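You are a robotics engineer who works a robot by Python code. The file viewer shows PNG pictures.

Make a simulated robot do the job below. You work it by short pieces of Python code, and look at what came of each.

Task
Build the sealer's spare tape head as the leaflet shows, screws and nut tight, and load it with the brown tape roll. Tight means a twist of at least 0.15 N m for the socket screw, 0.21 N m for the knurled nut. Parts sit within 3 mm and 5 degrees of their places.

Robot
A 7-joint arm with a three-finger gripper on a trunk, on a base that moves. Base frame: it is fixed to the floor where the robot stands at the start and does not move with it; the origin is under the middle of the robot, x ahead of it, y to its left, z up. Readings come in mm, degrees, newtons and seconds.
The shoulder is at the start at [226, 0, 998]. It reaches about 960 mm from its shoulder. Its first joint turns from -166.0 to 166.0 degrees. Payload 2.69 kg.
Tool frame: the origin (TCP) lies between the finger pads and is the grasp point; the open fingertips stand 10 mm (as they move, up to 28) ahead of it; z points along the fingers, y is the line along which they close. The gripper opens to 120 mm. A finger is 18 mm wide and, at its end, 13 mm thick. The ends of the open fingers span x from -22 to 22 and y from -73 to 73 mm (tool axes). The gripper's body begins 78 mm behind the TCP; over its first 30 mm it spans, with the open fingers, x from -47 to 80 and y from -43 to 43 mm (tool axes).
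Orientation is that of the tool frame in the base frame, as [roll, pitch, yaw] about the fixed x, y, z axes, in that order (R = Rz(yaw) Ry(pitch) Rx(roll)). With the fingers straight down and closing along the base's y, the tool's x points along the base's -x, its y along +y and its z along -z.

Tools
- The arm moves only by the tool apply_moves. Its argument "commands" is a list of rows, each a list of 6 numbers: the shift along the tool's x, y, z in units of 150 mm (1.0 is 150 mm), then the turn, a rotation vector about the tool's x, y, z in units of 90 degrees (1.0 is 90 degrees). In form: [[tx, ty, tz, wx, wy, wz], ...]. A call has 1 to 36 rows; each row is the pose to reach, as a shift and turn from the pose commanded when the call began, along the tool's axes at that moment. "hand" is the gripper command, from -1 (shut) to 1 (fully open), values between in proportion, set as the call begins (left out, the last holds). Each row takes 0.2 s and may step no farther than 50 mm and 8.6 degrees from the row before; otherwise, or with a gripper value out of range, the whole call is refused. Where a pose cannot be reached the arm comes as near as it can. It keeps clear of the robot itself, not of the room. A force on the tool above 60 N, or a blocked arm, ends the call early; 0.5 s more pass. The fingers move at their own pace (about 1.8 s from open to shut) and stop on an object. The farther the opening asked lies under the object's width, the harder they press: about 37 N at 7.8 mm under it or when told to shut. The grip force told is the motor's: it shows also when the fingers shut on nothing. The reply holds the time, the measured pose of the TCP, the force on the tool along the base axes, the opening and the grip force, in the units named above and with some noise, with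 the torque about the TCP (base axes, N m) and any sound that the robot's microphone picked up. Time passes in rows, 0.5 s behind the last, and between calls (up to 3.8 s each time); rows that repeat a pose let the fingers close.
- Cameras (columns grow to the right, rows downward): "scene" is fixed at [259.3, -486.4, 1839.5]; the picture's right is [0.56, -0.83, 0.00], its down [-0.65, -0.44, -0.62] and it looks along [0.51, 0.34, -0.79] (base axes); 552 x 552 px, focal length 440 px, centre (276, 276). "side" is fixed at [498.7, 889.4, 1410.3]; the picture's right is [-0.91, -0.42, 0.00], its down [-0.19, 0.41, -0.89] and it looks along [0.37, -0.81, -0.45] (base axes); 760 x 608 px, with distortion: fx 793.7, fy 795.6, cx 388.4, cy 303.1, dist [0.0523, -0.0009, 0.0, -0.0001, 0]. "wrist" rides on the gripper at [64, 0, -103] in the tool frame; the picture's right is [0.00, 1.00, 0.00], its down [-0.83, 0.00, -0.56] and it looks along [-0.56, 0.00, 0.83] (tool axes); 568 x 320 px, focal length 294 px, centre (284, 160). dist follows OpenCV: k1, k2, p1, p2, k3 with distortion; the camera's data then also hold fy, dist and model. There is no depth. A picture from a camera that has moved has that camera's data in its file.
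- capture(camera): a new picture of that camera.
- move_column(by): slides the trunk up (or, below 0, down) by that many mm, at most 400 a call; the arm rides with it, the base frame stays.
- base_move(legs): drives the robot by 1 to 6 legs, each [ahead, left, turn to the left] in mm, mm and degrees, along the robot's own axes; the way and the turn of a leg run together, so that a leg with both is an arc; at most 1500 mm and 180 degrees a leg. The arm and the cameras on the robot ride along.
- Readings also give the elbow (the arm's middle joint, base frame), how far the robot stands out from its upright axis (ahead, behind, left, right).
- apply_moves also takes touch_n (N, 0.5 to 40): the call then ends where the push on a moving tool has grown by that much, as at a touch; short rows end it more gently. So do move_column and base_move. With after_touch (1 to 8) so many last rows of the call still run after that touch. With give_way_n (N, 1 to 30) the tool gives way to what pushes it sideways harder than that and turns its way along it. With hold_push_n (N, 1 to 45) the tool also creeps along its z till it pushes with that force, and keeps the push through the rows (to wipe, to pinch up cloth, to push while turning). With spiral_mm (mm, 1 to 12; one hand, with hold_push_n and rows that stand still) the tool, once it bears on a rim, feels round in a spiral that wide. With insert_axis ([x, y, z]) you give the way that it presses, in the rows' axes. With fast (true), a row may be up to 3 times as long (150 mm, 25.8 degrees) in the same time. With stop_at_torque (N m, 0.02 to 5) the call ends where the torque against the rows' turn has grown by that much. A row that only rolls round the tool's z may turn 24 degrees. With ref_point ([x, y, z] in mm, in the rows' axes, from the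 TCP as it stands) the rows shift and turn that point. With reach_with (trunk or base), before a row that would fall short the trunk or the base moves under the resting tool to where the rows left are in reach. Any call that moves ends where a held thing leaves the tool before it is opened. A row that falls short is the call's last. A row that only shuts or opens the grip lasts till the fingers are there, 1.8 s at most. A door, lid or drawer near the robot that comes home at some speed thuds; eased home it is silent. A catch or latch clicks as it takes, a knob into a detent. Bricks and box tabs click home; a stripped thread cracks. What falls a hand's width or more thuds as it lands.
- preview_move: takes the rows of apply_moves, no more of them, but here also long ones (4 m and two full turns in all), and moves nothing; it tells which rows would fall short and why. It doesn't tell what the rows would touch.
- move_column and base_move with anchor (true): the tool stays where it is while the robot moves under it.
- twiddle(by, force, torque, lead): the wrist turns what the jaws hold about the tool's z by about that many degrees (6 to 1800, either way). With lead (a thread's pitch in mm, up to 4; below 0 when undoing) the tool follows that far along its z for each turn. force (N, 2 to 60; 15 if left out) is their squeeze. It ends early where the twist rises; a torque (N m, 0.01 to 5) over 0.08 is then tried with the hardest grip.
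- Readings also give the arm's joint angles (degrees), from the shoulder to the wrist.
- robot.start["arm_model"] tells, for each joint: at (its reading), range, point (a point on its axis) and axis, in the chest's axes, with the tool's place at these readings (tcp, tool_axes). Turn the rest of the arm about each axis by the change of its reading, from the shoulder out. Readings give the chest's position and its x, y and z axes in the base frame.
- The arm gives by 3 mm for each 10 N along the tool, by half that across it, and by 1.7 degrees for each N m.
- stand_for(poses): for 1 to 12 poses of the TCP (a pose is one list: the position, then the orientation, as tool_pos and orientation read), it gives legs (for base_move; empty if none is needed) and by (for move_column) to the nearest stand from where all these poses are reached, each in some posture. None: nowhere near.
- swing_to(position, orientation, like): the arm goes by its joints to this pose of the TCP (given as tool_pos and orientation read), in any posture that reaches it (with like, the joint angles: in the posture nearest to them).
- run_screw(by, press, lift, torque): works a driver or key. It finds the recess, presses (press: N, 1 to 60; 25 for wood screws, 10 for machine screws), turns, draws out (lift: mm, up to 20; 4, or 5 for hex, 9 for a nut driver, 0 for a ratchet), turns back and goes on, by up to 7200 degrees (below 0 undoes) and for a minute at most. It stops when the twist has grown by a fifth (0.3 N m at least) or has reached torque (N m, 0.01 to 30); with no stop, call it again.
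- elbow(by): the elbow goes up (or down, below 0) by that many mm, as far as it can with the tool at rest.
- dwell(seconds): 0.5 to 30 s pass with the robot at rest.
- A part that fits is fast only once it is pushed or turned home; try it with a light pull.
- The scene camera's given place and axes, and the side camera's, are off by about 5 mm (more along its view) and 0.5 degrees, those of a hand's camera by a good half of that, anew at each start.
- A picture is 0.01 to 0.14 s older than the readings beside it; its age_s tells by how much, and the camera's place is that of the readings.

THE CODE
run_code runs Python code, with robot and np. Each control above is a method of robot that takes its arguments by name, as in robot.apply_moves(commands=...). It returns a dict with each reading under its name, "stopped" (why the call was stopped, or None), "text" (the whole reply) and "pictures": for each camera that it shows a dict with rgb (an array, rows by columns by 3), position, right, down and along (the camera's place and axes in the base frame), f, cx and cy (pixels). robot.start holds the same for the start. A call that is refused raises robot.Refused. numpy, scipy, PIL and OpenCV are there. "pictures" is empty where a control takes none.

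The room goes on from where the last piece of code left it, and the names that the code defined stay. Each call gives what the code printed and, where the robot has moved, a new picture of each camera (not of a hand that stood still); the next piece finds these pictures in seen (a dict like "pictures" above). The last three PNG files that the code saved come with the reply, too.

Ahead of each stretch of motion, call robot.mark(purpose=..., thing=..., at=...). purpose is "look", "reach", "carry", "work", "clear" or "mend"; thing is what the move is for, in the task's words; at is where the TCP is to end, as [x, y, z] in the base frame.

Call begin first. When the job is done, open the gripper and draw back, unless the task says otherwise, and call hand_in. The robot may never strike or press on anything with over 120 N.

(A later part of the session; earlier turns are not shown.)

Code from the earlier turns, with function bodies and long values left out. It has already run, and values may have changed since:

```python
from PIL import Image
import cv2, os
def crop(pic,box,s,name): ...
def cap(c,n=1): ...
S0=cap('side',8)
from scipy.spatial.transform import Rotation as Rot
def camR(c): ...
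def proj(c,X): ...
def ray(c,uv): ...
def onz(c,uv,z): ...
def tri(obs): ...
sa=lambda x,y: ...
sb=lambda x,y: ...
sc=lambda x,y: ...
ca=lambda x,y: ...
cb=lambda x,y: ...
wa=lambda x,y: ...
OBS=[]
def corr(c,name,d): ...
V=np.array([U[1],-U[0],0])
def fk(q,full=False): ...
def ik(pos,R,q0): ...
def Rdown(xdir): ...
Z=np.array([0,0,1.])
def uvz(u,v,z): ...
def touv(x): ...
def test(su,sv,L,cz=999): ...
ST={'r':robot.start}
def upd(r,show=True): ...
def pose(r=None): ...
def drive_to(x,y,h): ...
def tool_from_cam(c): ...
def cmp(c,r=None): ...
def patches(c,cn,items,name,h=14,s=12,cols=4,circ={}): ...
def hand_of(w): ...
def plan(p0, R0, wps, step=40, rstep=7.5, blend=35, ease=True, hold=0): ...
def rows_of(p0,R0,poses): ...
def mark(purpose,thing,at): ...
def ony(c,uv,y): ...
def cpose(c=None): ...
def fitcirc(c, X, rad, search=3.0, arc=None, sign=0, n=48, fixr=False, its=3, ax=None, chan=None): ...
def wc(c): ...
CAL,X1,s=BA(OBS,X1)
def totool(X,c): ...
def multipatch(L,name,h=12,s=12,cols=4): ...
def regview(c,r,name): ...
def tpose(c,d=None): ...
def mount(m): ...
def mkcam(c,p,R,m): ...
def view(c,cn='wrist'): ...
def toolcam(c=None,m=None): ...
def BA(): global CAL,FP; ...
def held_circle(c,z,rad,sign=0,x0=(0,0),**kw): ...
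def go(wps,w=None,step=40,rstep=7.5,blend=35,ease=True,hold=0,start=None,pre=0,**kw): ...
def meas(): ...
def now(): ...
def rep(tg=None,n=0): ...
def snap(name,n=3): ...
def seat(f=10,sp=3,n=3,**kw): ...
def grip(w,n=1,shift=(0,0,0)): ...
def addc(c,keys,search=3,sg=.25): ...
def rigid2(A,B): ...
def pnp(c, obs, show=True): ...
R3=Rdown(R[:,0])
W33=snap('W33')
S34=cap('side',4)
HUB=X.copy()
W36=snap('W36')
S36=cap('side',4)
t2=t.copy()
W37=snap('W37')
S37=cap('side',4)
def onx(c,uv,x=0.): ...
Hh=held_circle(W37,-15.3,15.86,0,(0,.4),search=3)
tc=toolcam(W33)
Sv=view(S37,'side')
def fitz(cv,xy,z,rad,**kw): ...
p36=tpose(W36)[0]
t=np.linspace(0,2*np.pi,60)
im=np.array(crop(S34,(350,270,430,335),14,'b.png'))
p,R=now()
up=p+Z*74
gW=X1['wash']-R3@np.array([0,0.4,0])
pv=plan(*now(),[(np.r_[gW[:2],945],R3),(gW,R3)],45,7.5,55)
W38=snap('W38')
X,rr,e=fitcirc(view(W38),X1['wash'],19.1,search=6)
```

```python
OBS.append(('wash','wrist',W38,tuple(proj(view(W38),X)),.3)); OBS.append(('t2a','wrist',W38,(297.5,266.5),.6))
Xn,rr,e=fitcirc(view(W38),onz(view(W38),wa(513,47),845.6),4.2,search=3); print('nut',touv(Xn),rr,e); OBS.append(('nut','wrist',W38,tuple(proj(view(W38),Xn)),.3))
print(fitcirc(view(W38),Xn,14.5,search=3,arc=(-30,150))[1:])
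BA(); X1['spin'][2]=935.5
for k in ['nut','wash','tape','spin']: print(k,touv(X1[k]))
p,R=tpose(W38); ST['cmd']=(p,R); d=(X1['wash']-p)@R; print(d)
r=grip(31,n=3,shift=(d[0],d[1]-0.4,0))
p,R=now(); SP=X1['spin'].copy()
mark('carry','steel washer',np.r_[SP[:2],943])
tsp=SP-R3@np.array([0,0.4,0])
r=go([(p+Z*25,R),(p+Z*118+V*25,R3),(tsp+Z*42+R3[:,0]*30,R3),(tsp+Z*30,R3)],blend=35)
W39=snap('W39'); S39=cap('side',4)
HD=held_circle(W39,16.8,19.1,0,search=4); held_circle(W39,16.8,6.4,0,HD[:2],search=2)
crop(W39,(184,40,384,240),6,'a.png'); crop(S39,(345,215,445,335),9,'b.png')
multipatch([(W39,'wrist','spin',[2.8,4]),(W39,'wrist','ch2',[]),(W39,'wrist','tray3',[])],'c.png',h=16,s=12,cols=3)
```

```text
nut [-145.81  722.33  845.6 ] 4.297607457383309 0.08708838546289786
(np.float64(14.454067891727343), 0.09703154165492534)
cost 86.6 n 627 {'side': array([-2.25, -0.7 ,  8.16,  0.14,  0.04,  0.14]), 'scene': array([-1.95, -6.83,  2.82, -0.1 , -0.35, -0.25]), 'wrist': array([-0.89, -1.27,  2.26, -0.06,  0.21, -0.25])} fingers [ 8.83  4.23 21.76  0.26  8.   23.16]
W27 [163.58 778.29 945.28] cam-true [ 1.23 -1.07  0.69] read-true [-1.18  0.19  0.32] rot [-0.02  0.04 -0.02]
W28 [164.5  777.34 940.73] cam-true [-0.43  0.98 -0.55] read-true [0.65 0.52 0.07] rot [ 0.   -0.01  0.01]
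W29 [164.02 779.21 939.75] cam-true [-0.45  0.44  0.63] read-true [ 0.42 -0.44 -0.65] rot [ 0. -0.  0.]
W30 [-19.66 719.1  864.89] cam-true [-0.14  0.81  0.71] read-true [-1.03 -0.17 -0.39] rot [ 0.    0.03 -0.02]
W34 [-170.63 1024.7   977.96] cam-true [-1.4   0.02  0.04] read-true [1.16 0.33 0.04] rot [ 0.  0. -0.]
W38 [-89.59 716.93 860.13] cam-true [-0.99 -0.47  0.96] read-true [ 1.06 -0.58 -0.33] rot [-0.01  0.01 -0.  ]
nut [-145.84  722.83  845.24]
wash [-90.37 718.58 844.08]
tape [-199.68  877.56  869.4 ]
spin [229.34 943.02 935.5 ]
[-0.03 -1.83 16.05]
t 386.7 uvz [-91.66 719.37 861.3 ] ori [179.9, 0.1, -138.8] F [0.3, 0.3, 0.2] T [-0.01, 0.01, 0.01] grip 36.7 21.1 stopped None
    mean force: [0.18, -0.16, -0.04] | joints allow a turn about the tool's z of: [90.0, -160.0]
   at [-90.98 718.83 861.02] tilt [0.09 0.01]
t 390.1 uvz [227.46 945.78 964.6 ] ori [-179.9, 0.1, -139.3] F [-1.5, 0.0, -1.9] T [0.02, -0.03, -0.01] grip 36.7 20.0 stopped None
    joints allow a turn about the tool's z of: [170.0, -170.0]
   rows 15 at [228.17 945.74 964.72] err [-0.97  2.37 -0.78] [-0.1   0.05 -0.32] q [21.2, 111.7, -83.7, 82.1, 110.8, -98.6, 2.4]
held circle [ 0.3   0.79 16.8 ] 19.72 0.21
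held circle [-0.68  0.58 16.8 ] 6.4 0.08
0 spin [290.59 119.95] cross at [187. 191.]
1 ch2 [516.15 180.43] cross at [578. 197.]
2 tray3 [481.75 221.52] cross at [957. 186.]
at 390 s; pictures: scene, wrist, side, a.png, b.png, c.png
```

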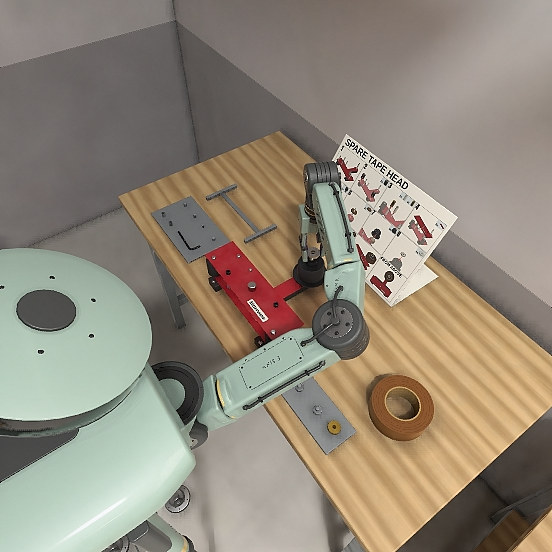

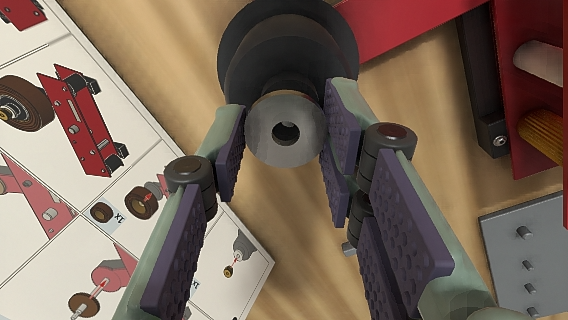

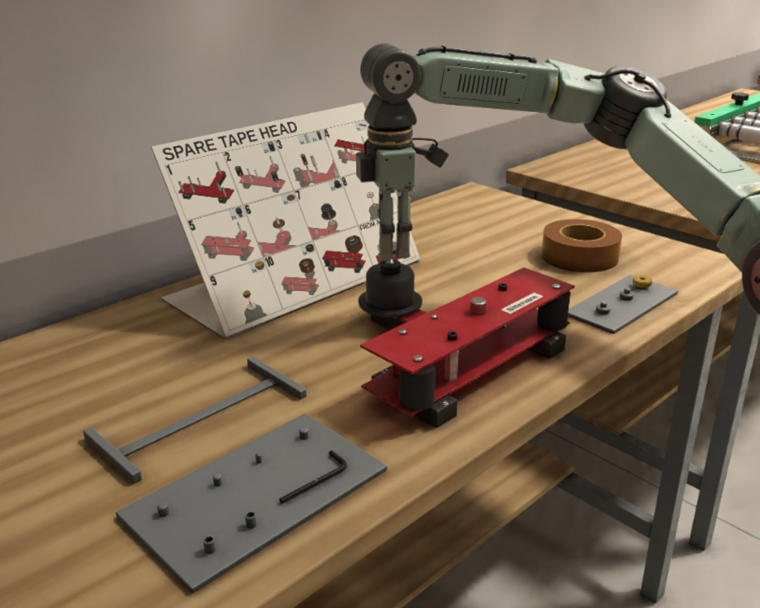

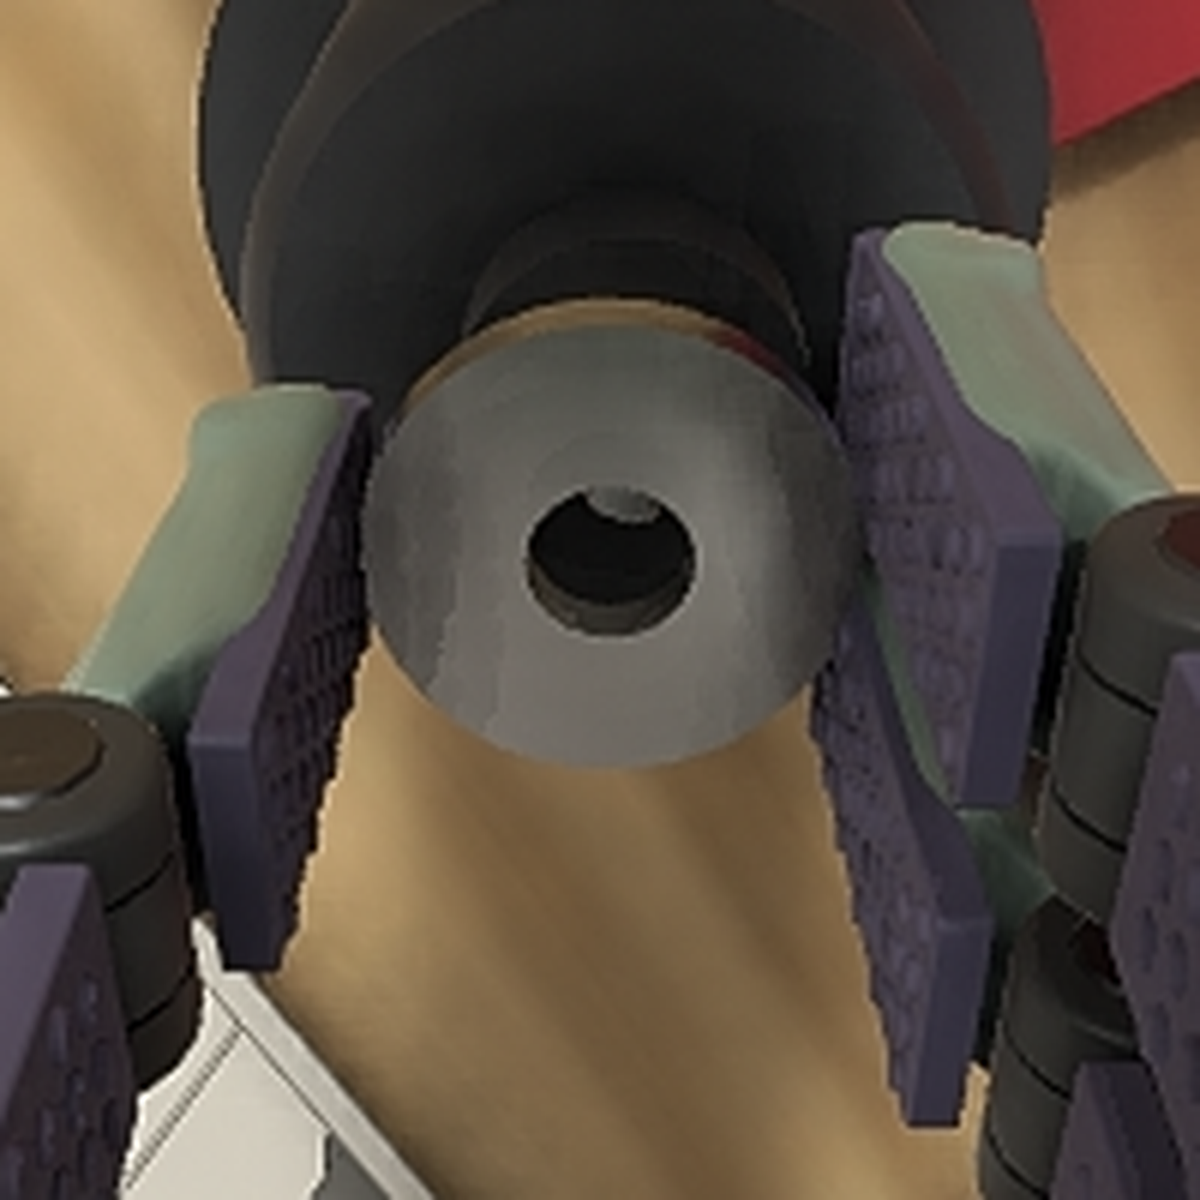

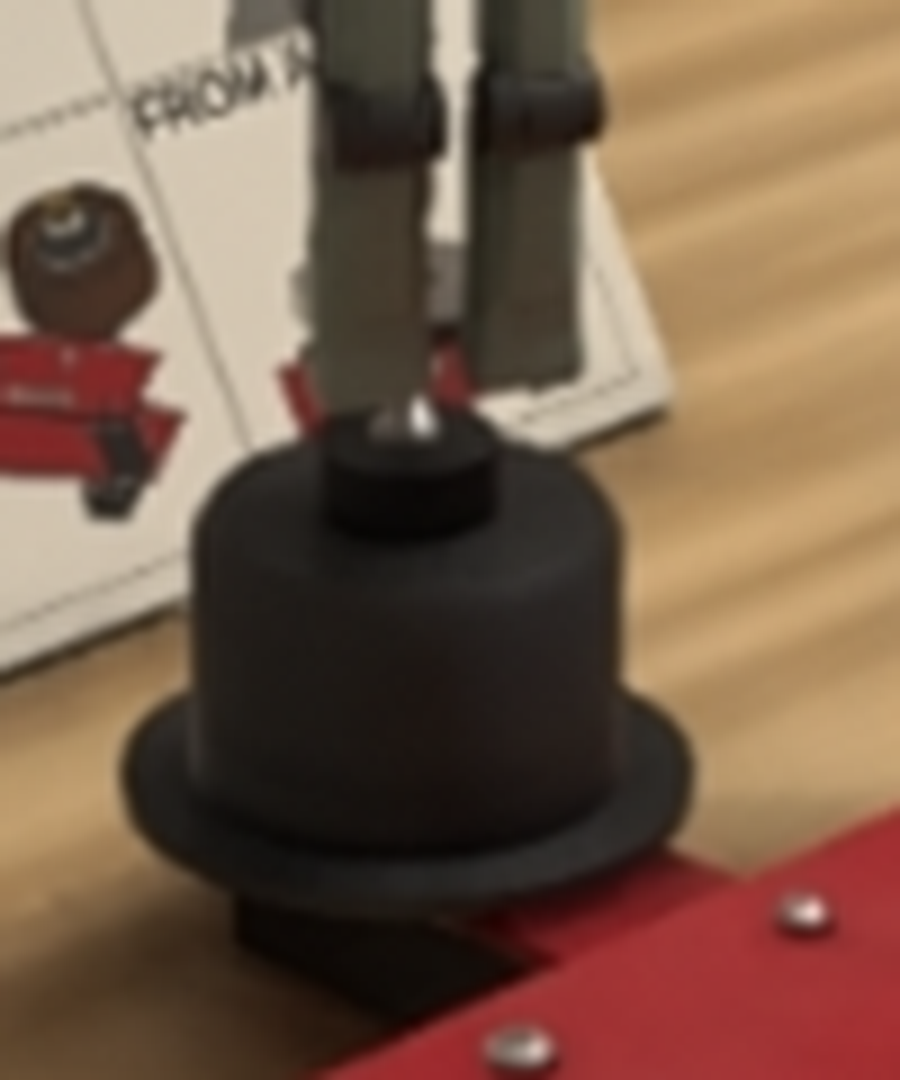

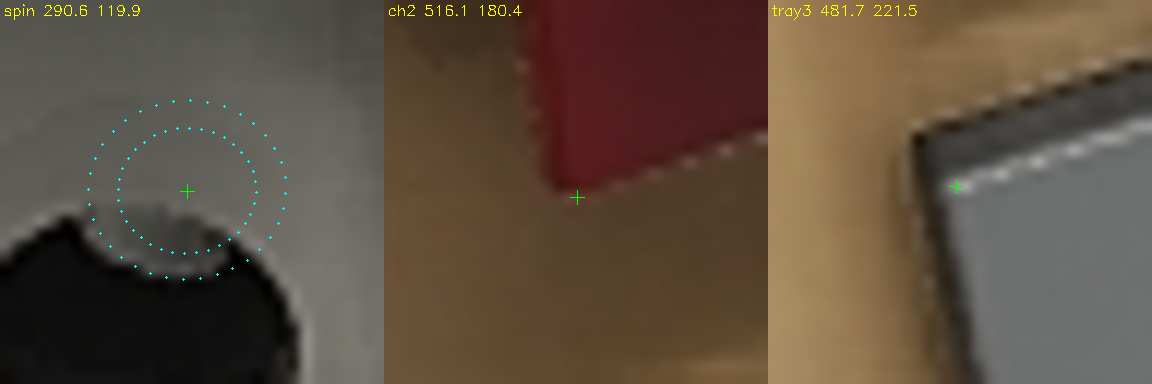

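```python
p,R=pnp(W39,[(X1['spin'],(288.9,120.7),.6),(X1['ch2'],(514.5,180.4),.5),(X1['tray3'],(481.0,221.7),.5)])
print((X1['spin']-p)@R)
ST['cmd']=(p,R)
t=X1['spin']-R3@np.array([-0.45,0.58,0]); t[2]=959.5
t2=t.copy(); t2[2]=941.5
r=go([(t,R3),(t2,R3)],step=3,ease=False,blend=1,touch_n=5)
W40=snap('W40'); S40=cap('side',4)
held_circle(W40,16.8,6.4,0,(-.6,.6),search=2)
crop(W40,(184,40,384,240),6,'a.png'); crop(S40,(345,215,445,335),9,'b.png')
```

```text
pnp [228.15 944.89 964.92] d [-0.81  0.28  0.2   0.02  0.02 -0.  ] res [ 0.21 -0.24  0.75  0.38 -0.5  -0.21]
[-0.11  2.23 29.42]
t 392.1 uvz [227.22 943.73 941.7 ] ori [180.0, -0.4, -138.7] F [1.0, 0.3, 0.7] T [-0.01, -0.02, -0.01] grip 36.7 21.0 stopped None
    joints allow a turn about the tool's z of: [170.0, -170.0]
   rows 8 at [227.71 943.8  942.25] err [-0.96  0.48  0.75] [ 0.16 -0.32  0.26] q [21.6, 109.8, -84.5, 84.1, 109.3, -97.4, 3.0]
held circle [-0.67  0.57 16.8 ] 6.43 0.08
at 392 s; pictures: scene, wrist, side, a.png, b.png
```

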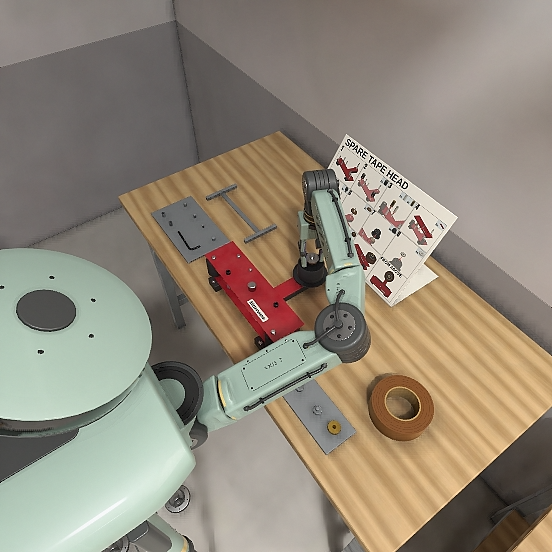

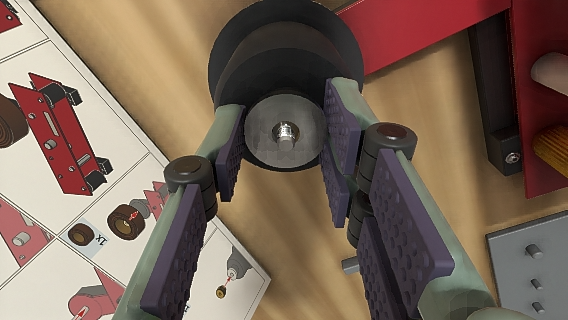

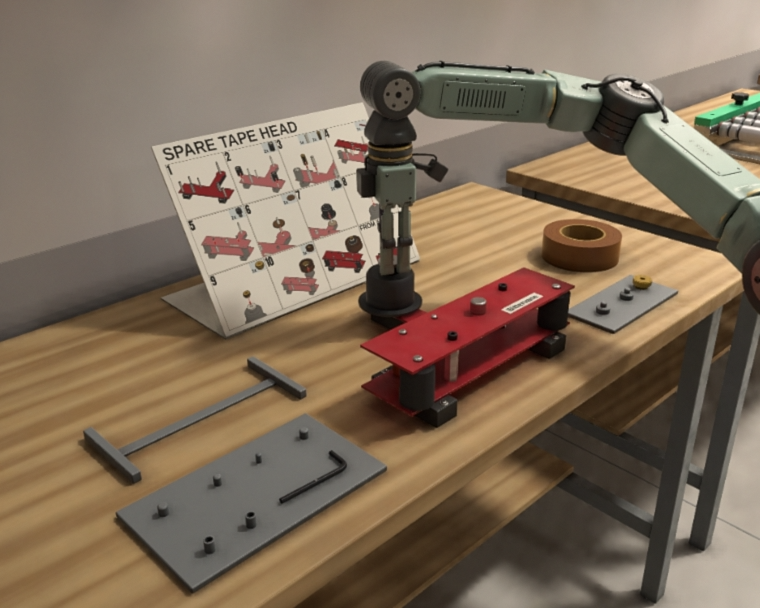

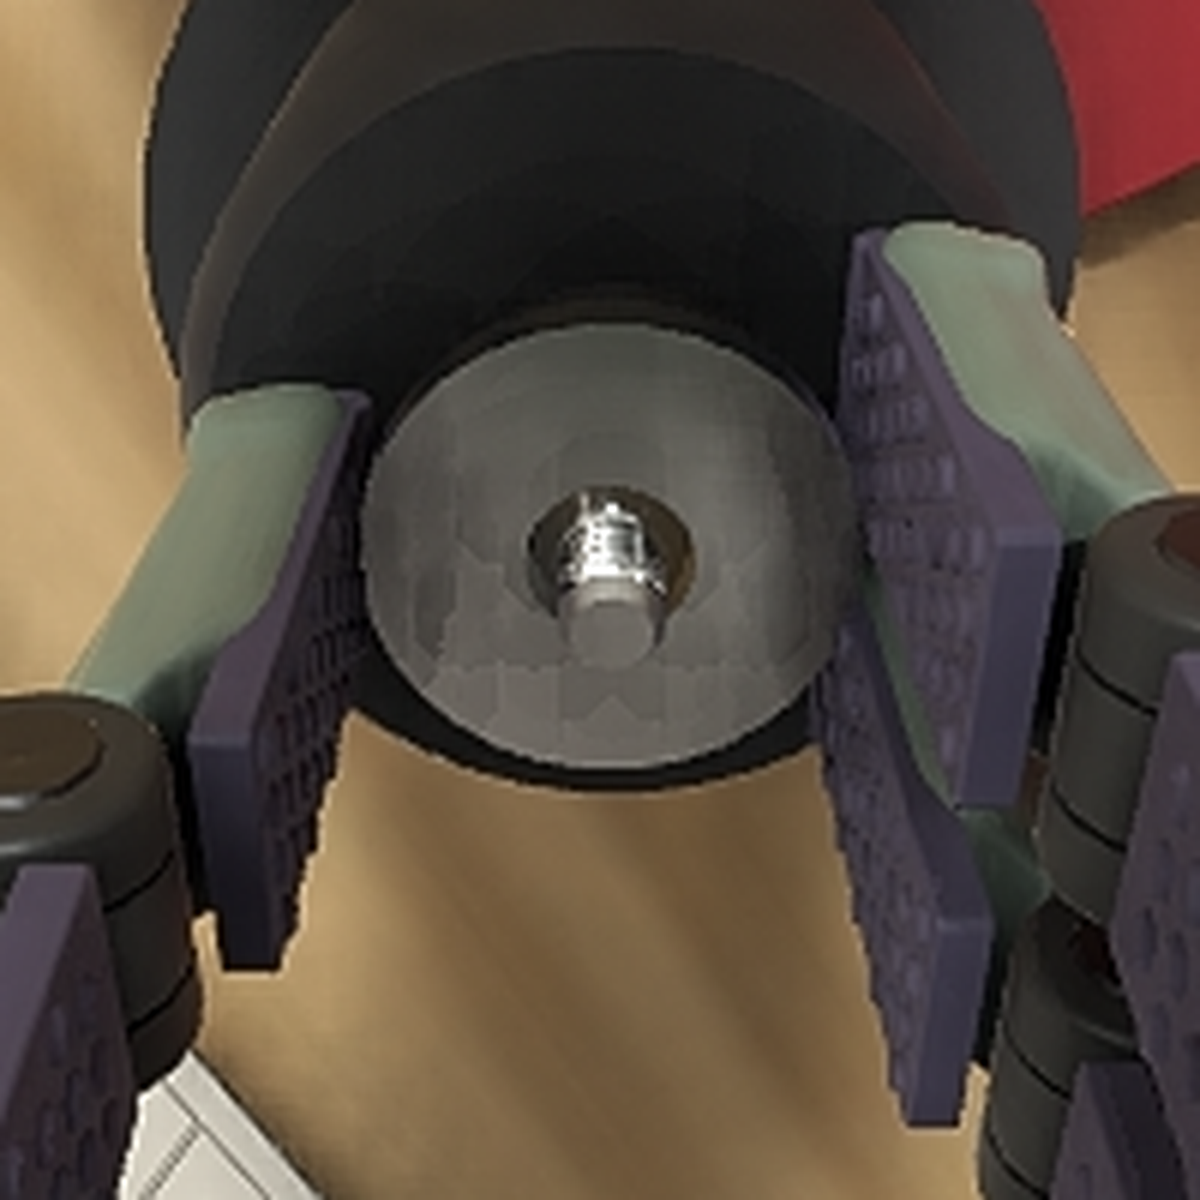

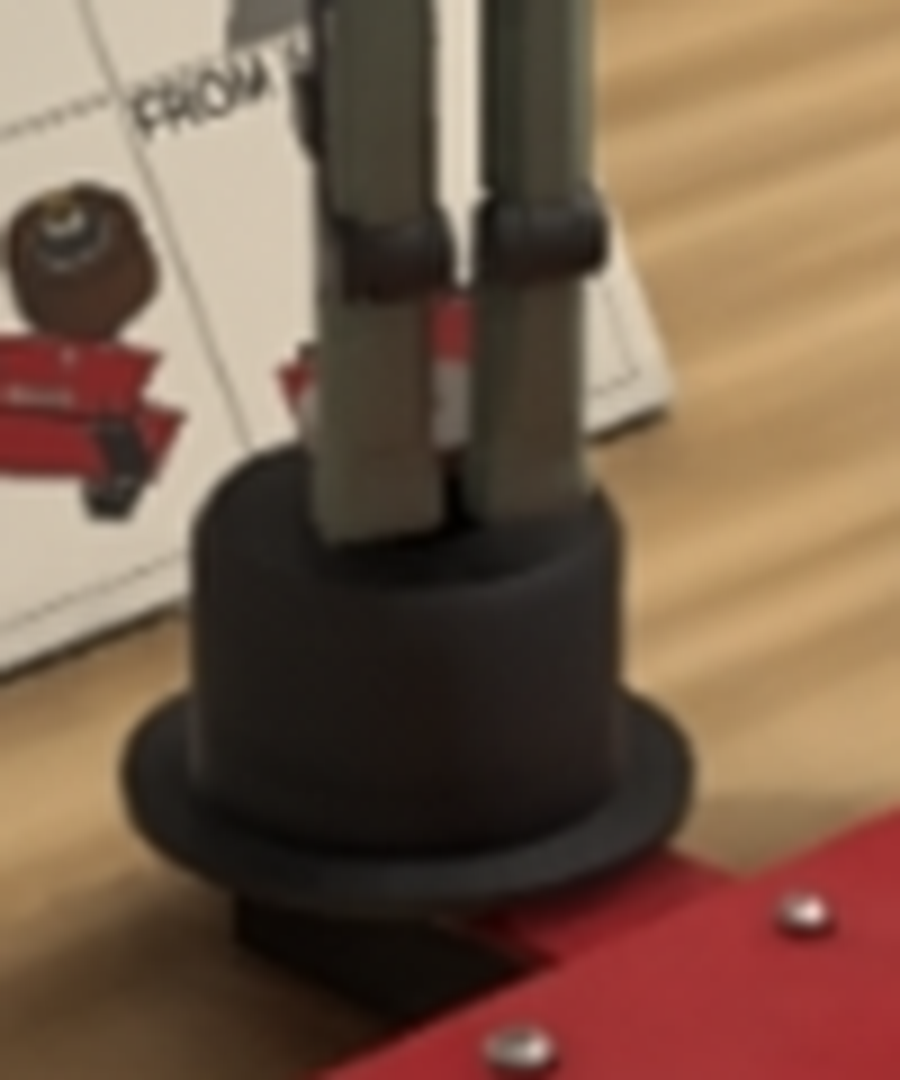

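```python
p,R=now()
up=p+Z*34
mark('clear','steel washer',up)
r=go([(up,R3)],w=48,pre=2)
gN=X1['nut']-R3@np.array([0,0.5,0]); gN[2]=845.3+16.5
mark('reach','knurled nut',gN)
r=go([(np.r_[gN[:2],950],R3),(gN+V*1.5,R3)],blend=55,step=45)
W41=snap('W41'); S41=cap('side',4)
Hn=held_circle(W41,16.5,4.3,1,search=6); held_circle(W41,16.5,14.5,0,Hn[:2],search=3,arc=(90,270))
crop(W41,(184,40,384,240),6,'a.png'); crop(S41,(605,245,685,315),12,'b.png'); crop(S40,(605,245,685,315),12,'c.png')
```

```text
t 393.7 uvz [229.54 943.06 975.5 ] ori [180.0, -0.3, -138.7] F [-0.1, 0.4, 0.2] T [0.01, -0.03, 0.02] grip 47.7 0.0 stopped None
    joints allow a turn about the tool's z of: [170.0, -170.0]
   rows 5 at [229.62 943.46 975.48] err [ 0.95  0.14 -0.02] [ 0.17 -0.23  0.21] q [20.9, 112.0, -82.9, 81.4, 111.0, -100.0, 2.0]
t 396.9 uvz [-145.22  725.38  863.5 ] ori [180.0, -0.4, -138.7] F [-1.2, -0.8, 0.0] T [0.01, 0.0, 0.0] grip 47.7 0.1 stopped None
    joints allow a turn about the tool's z of: [110.0, -150.0]
   rows 14 at [-145.91  725.41  863.07] err [0.17 0.63 1.27] [ 0.16 -0.26  0.27] q [96.9, 97.5, -74.3, 134.1, 106.3, -96.1, -22.7]
held circle [ 1.22  2.87 16.5 ] 4.29 0.02
held circle [ 1.13  2.92 16.5 ] 14.28 0.09
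at 397 s; pictures: scene, wrist, side, a.png, b.png, c.png
```

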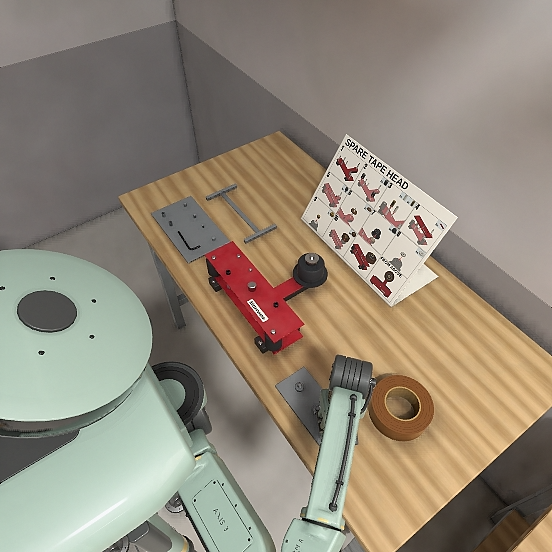

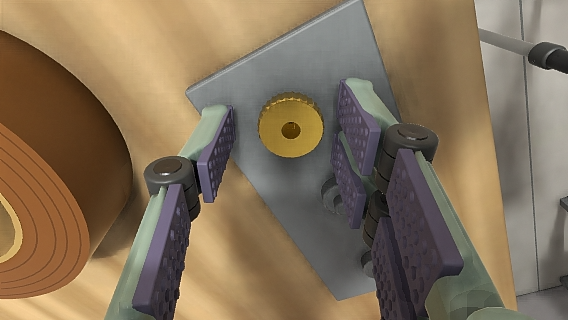

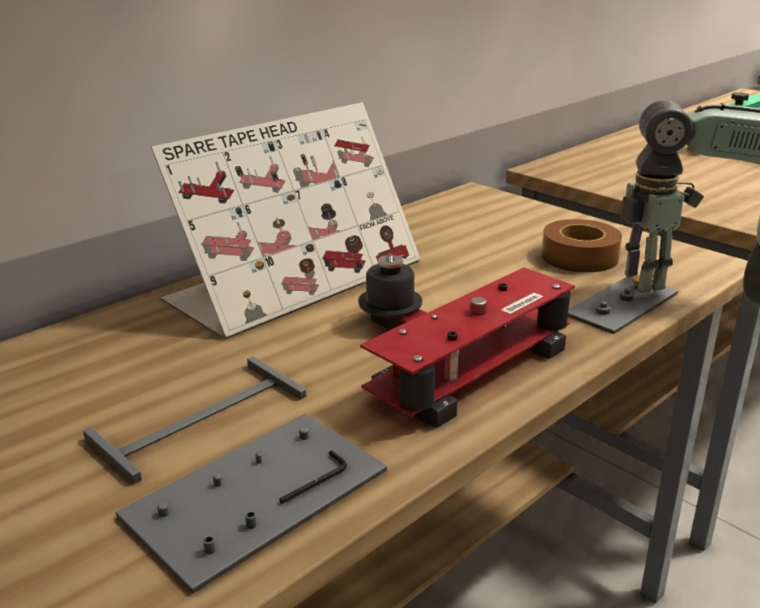

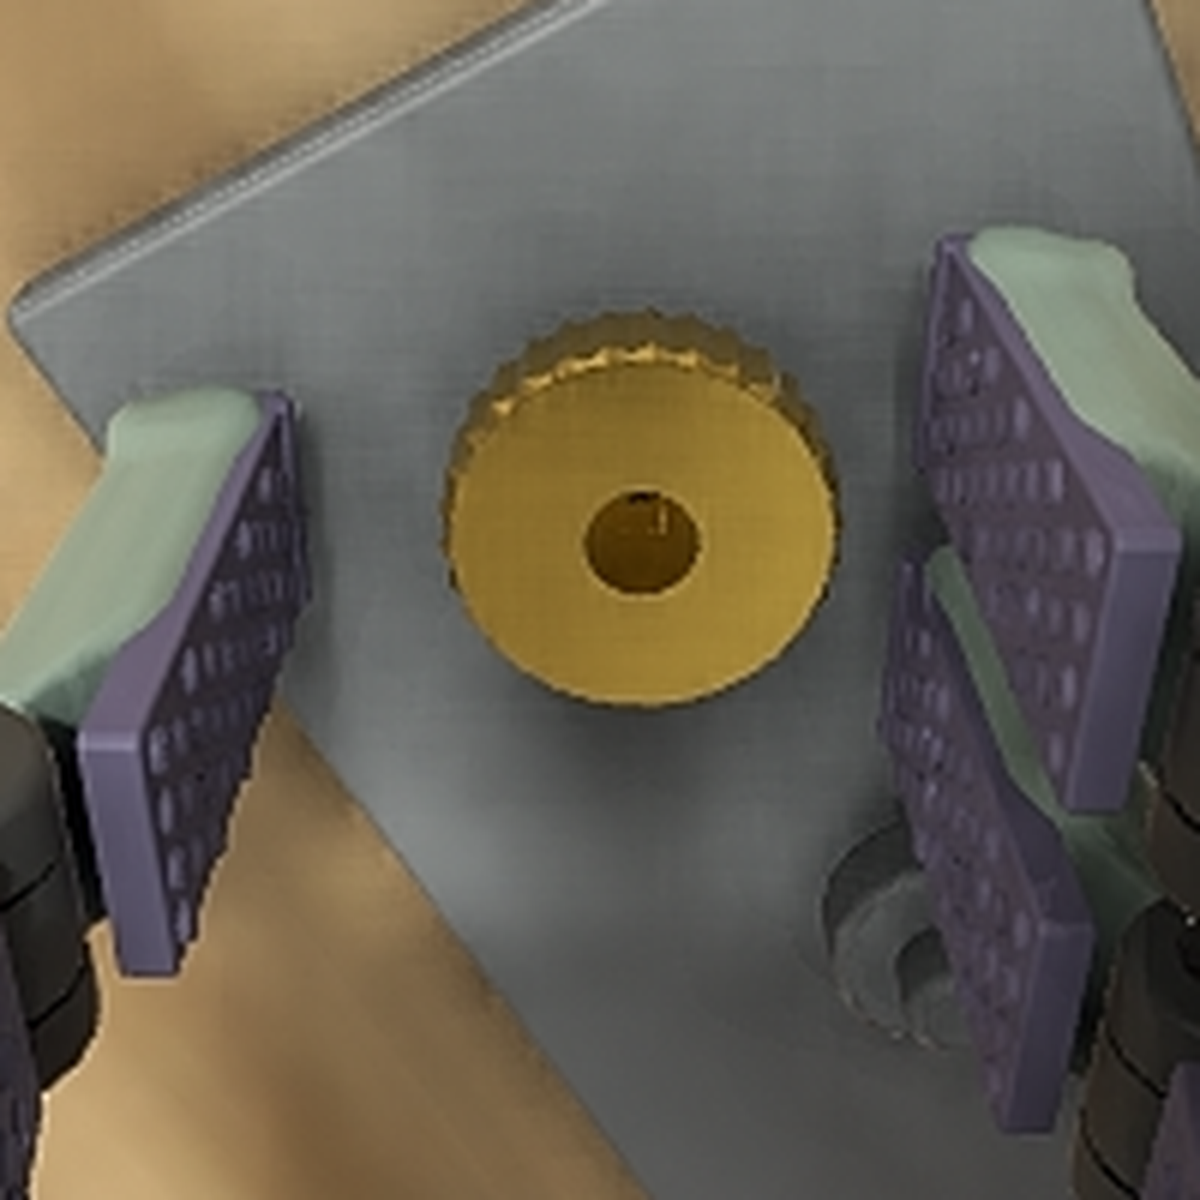

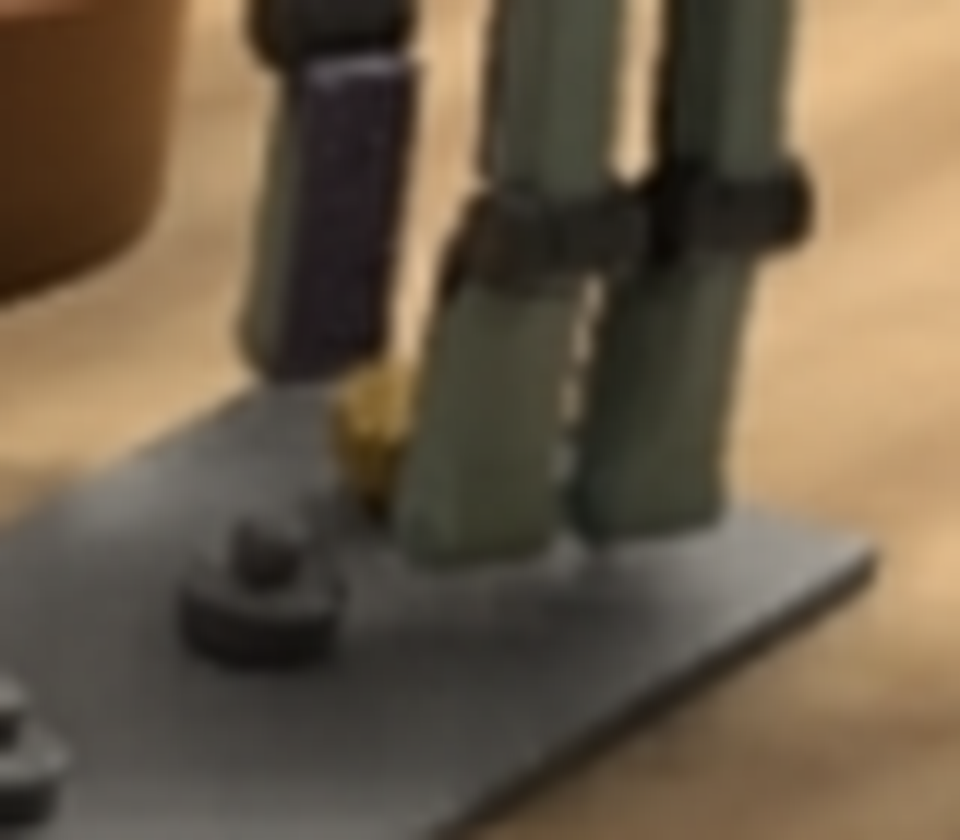

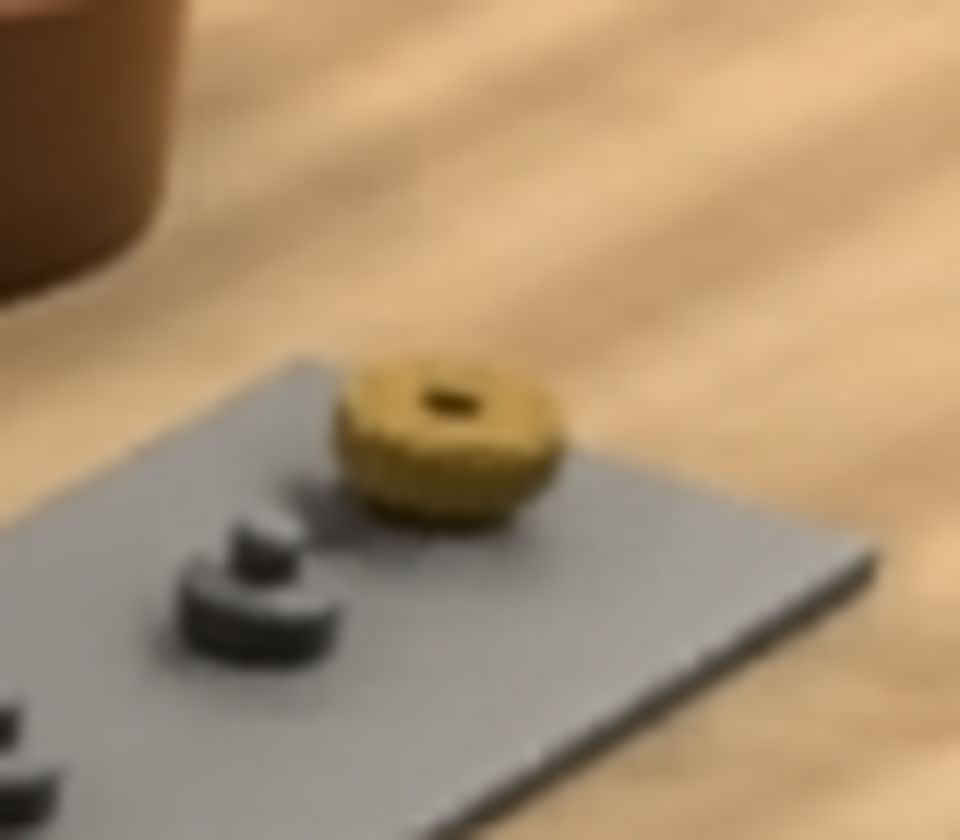

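```python
r=grip(20,n=3,shift=(0.4,2.3,0.9))
W42=snap('W42')
p,R=now(); SP=X1['spin'].copy()
mark('carry','knurled nut',np.r_[SP[:2],968])
tsp=SP-R3@np.array([0,0.6,0])
r=go([(p+Z*25,R),(p+Z*125+V*25,R3),(tsp+Z*56+R3[:,0]*30,R3),(tsp+Z*43,R3)],blend=35)
W43=snap('W43'); S43=cap('side',4)
Hn=held_circle(W43,17,4.3,1,search=5); held_circle(W43,17,14.45,0,Hn[:2],search=3,arc=(100,260))
crop(W43,(184,20,384,220),6,'a.png'); crop(S43,(355,215,435,305),12,'b.png')
multipatch([(W43,'wrist',np.r_[SP[:2],925.8],[19.1]),(W43,'wrist','ch2',[]),(W43,'wrist','tray3',[])],'c.png',h=40,s=6,cols=3)
```

```text
t 397.6 uvz [-147.64  724.37  862.1 ] ori [-179.9, -0.4, -138.7] F [0.4, -0.2, -0.3] T [0.01, 0.03, 0.02] grip 27.8 13.8 stopped None
    mean force: [-0.02, -0.08, 0.15] | joints allow a turn about the tool's z of: [110.0, -150.0]
   at [-146.81  724.13  861.86] tilt [-0.35 -0.1 ]
t 401.2 uvz [228.43 944.66 979.4 ] ori [-179.9, -0.4, -138.7] F [-0.2, 0.0, -0.8] T [0.0, -0.04, -0.05] grip 27.8 35.6 stopped None
    joints allow a turn about the tool's z of: [170.0, -170.0]
   rows 16 at [229.21 943.97 979.06] err [0.16 0.42 0.56] [ 0.12 -0.33  0.27] q [20.7, 112.9, -83.5, 80.9, 111.8, -99.7, 1.6]
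held circle [-0.37  0.62 17.  ] 4.32 0.08
held circle [-0.09  0.8  17.  ] 14.8 0.13
0  [286.12 101.19] cross at [241. 241.]
1 ch2 [502.25 174.25] cross at [722. 242.]
2 tray3 [471.12 215.41] cross at [1201.  242.]
at 401 s; pictures: scene, wrist, side, a.png, b.png, c.png
```

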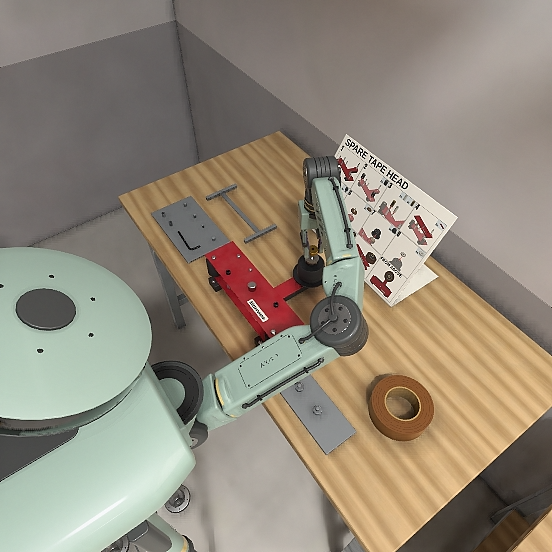

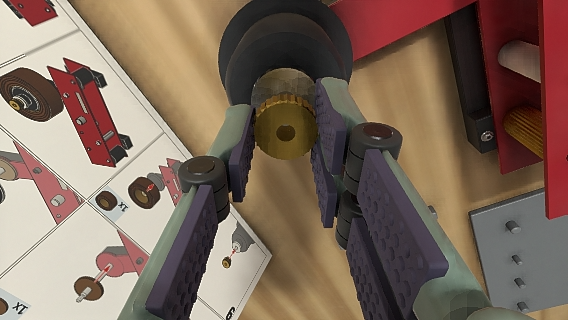

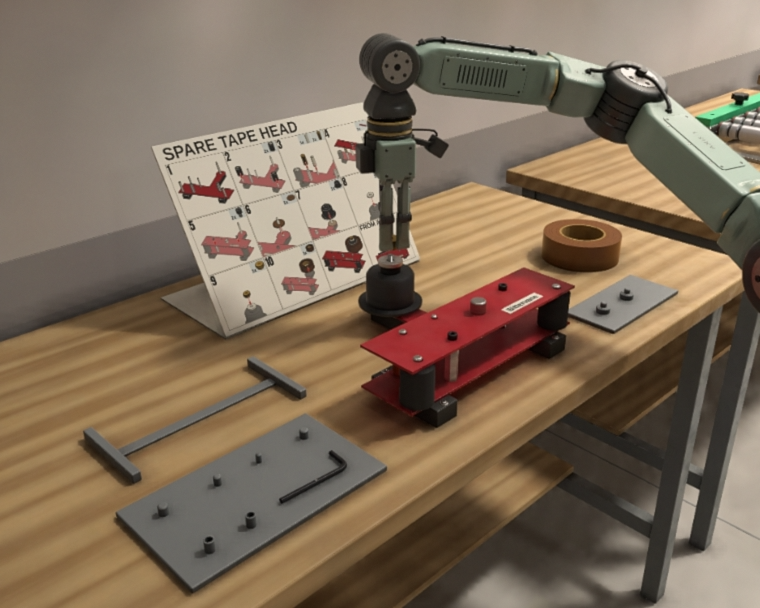

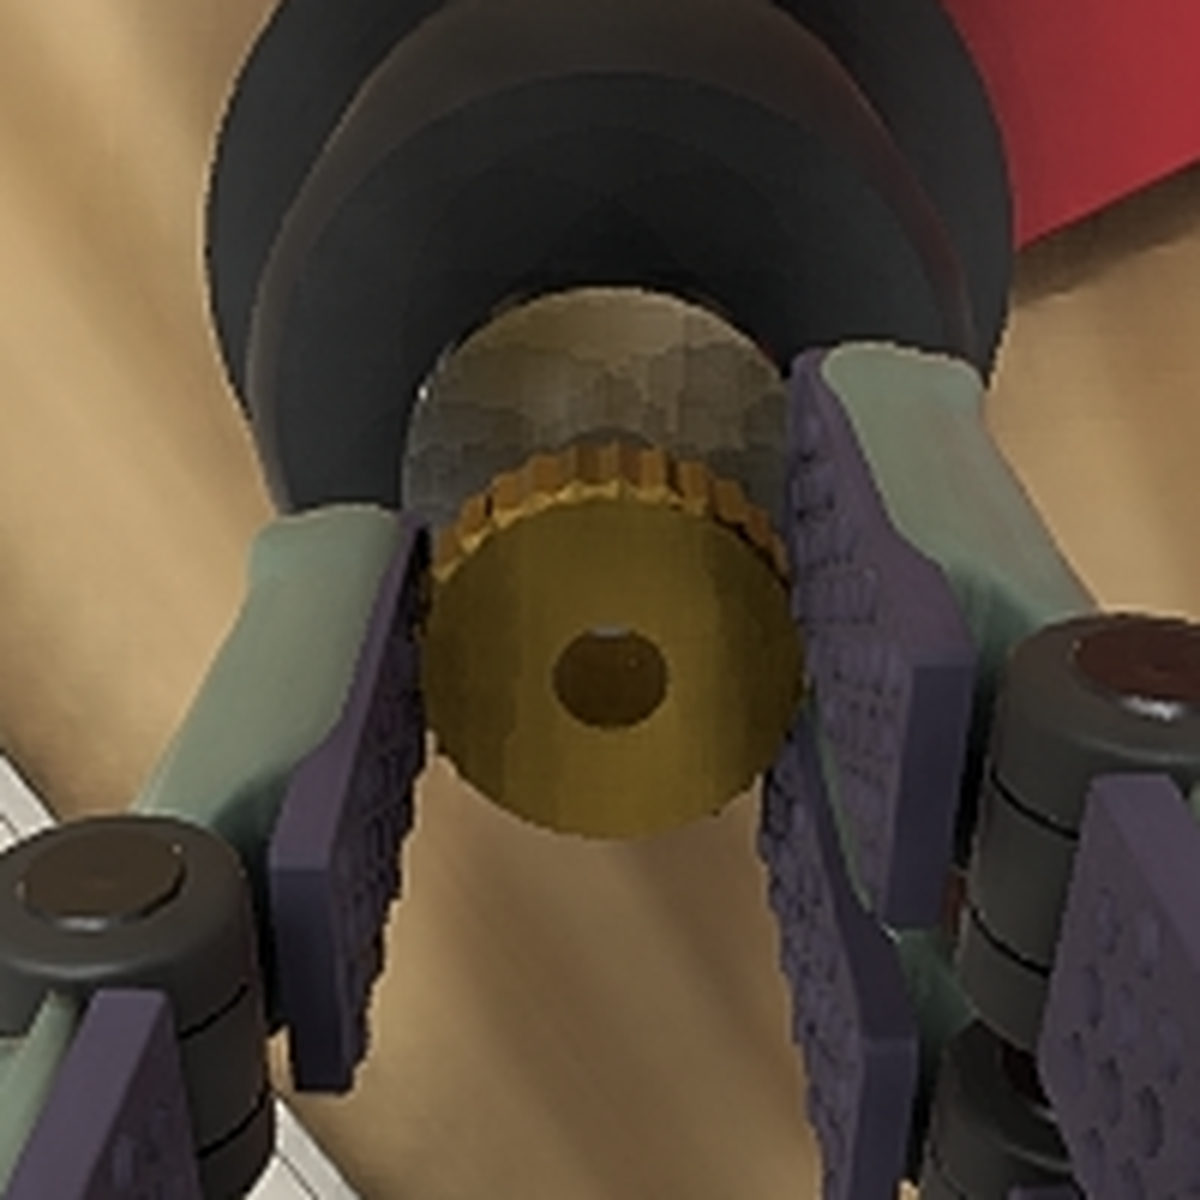

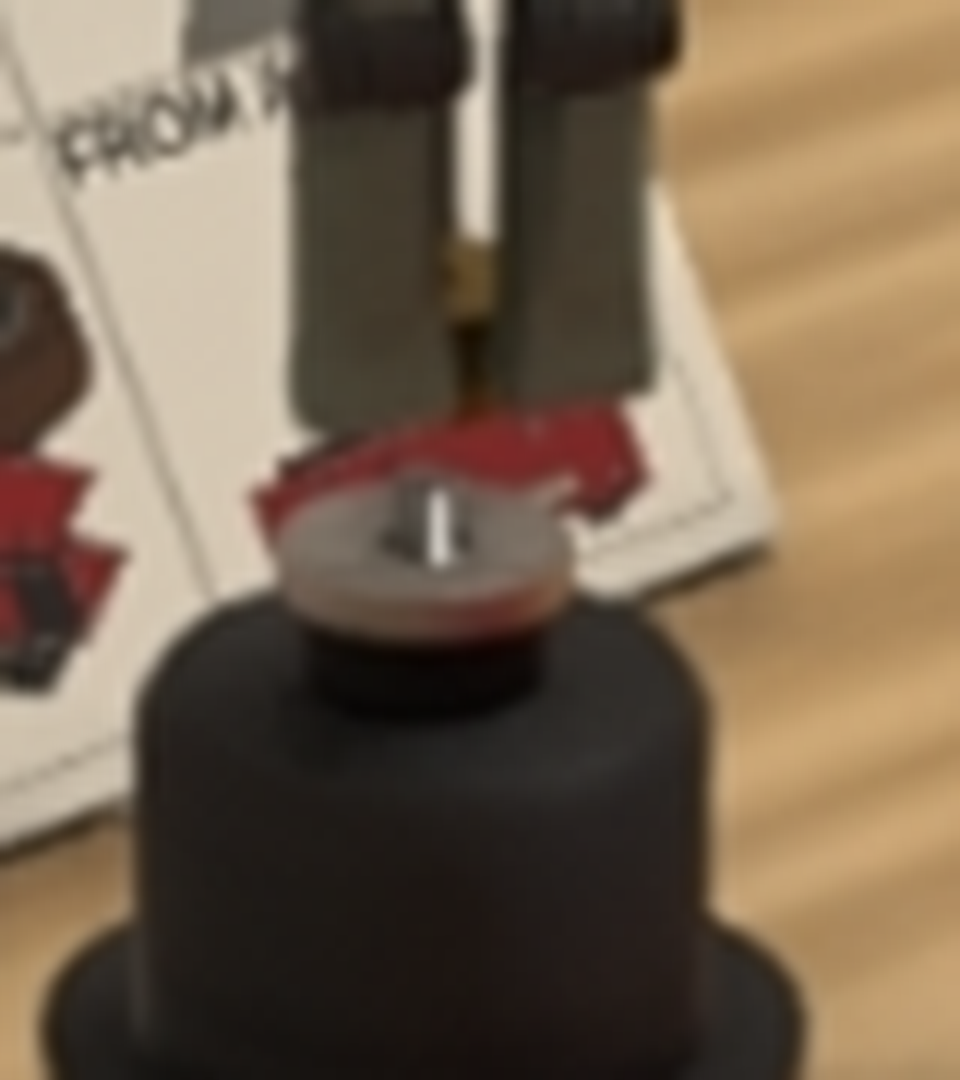

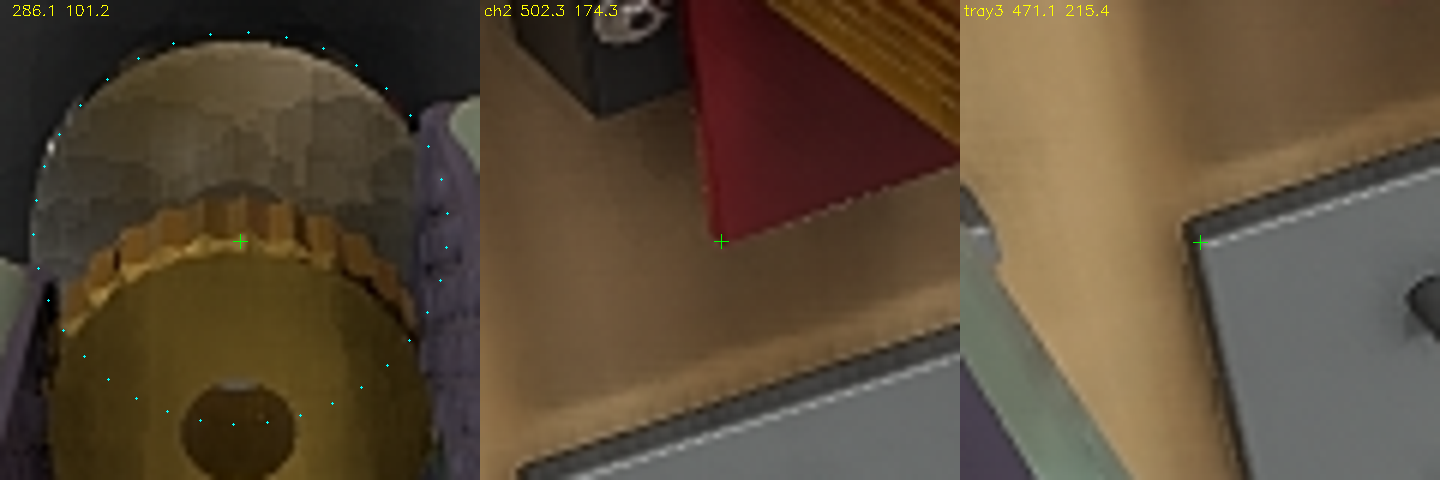

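```python
Wc=np.r_[SP[:2],926.3]
Xw,rr,e=fitcirc(view(W43),Wc,19.1,search=3,arc=(130,260),fixr=True,sign=-1); print(touv(Xw),e)
p,R=pnp(W43,[(Wc,proj(view(W43),Xw),.8),(X1['ch2'],(501.7,174.8),.5),(X1['tray3'],(471.2,216.0),.5)])
print((X1['spin']-p)@R)
Rn=tpose(W42)[1]; print(np.degrees(Rot.from_matrix(Rn@R3.T).as_rotvec()))
ST['cmd']=(p,R)
t=X1['spin']-Rn@np.array([-0.2,0.62,34]); t[2]=973
t2=t.copy(); t2[2]=963
r=go([(t,Rn),(t2,Rn)],step=2,ease=False,blend=1,touch_n=5)
W44=snap('W44'); S44=cap('side',4)
held_circle(W44,17,4.3,1,search=3)
crop(W44,(184,20,384,220),6,'a.png'); crop(S44,(355,215,435,305),12,'b.png')
```

```text
[229.65 943.71 926.3 ] 0.10198718469349435
pnp [229.01 943.5  978.83] d [-0.52 -0.02 -0.23 -0.02  0.01 -0.  ] res [ 0.33 -0.19  0.47 -0.02 -0.65 -0.25]
[-0.35  0.62 43.33]
[-0.29  0.22  0.26]
t 403.1 uvz [229.05 944.32 963.2 ] ori [-179.9, -0.3, -138.7] F [1.6, -0.5, 0.7] T [-0.03, 0.01, 0.0] grip 27.8 36.5 stopped None
    joints allow a turn about the tool's z of: [170.0, -170.0]
   rows 8 at [229.59 944.45 963.7 ] err [0.51 0.92 0.7 ] [-0.03  0.08 -0.01] q [21.1, 112.4, -84.8, 82.2, 111.6, -98.0, 1.9]
held circle [-0.32  0.6  17.  ] 4.32 0.08
at 403 s; pictures: scene, wrist, side, a.png, b.png
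```

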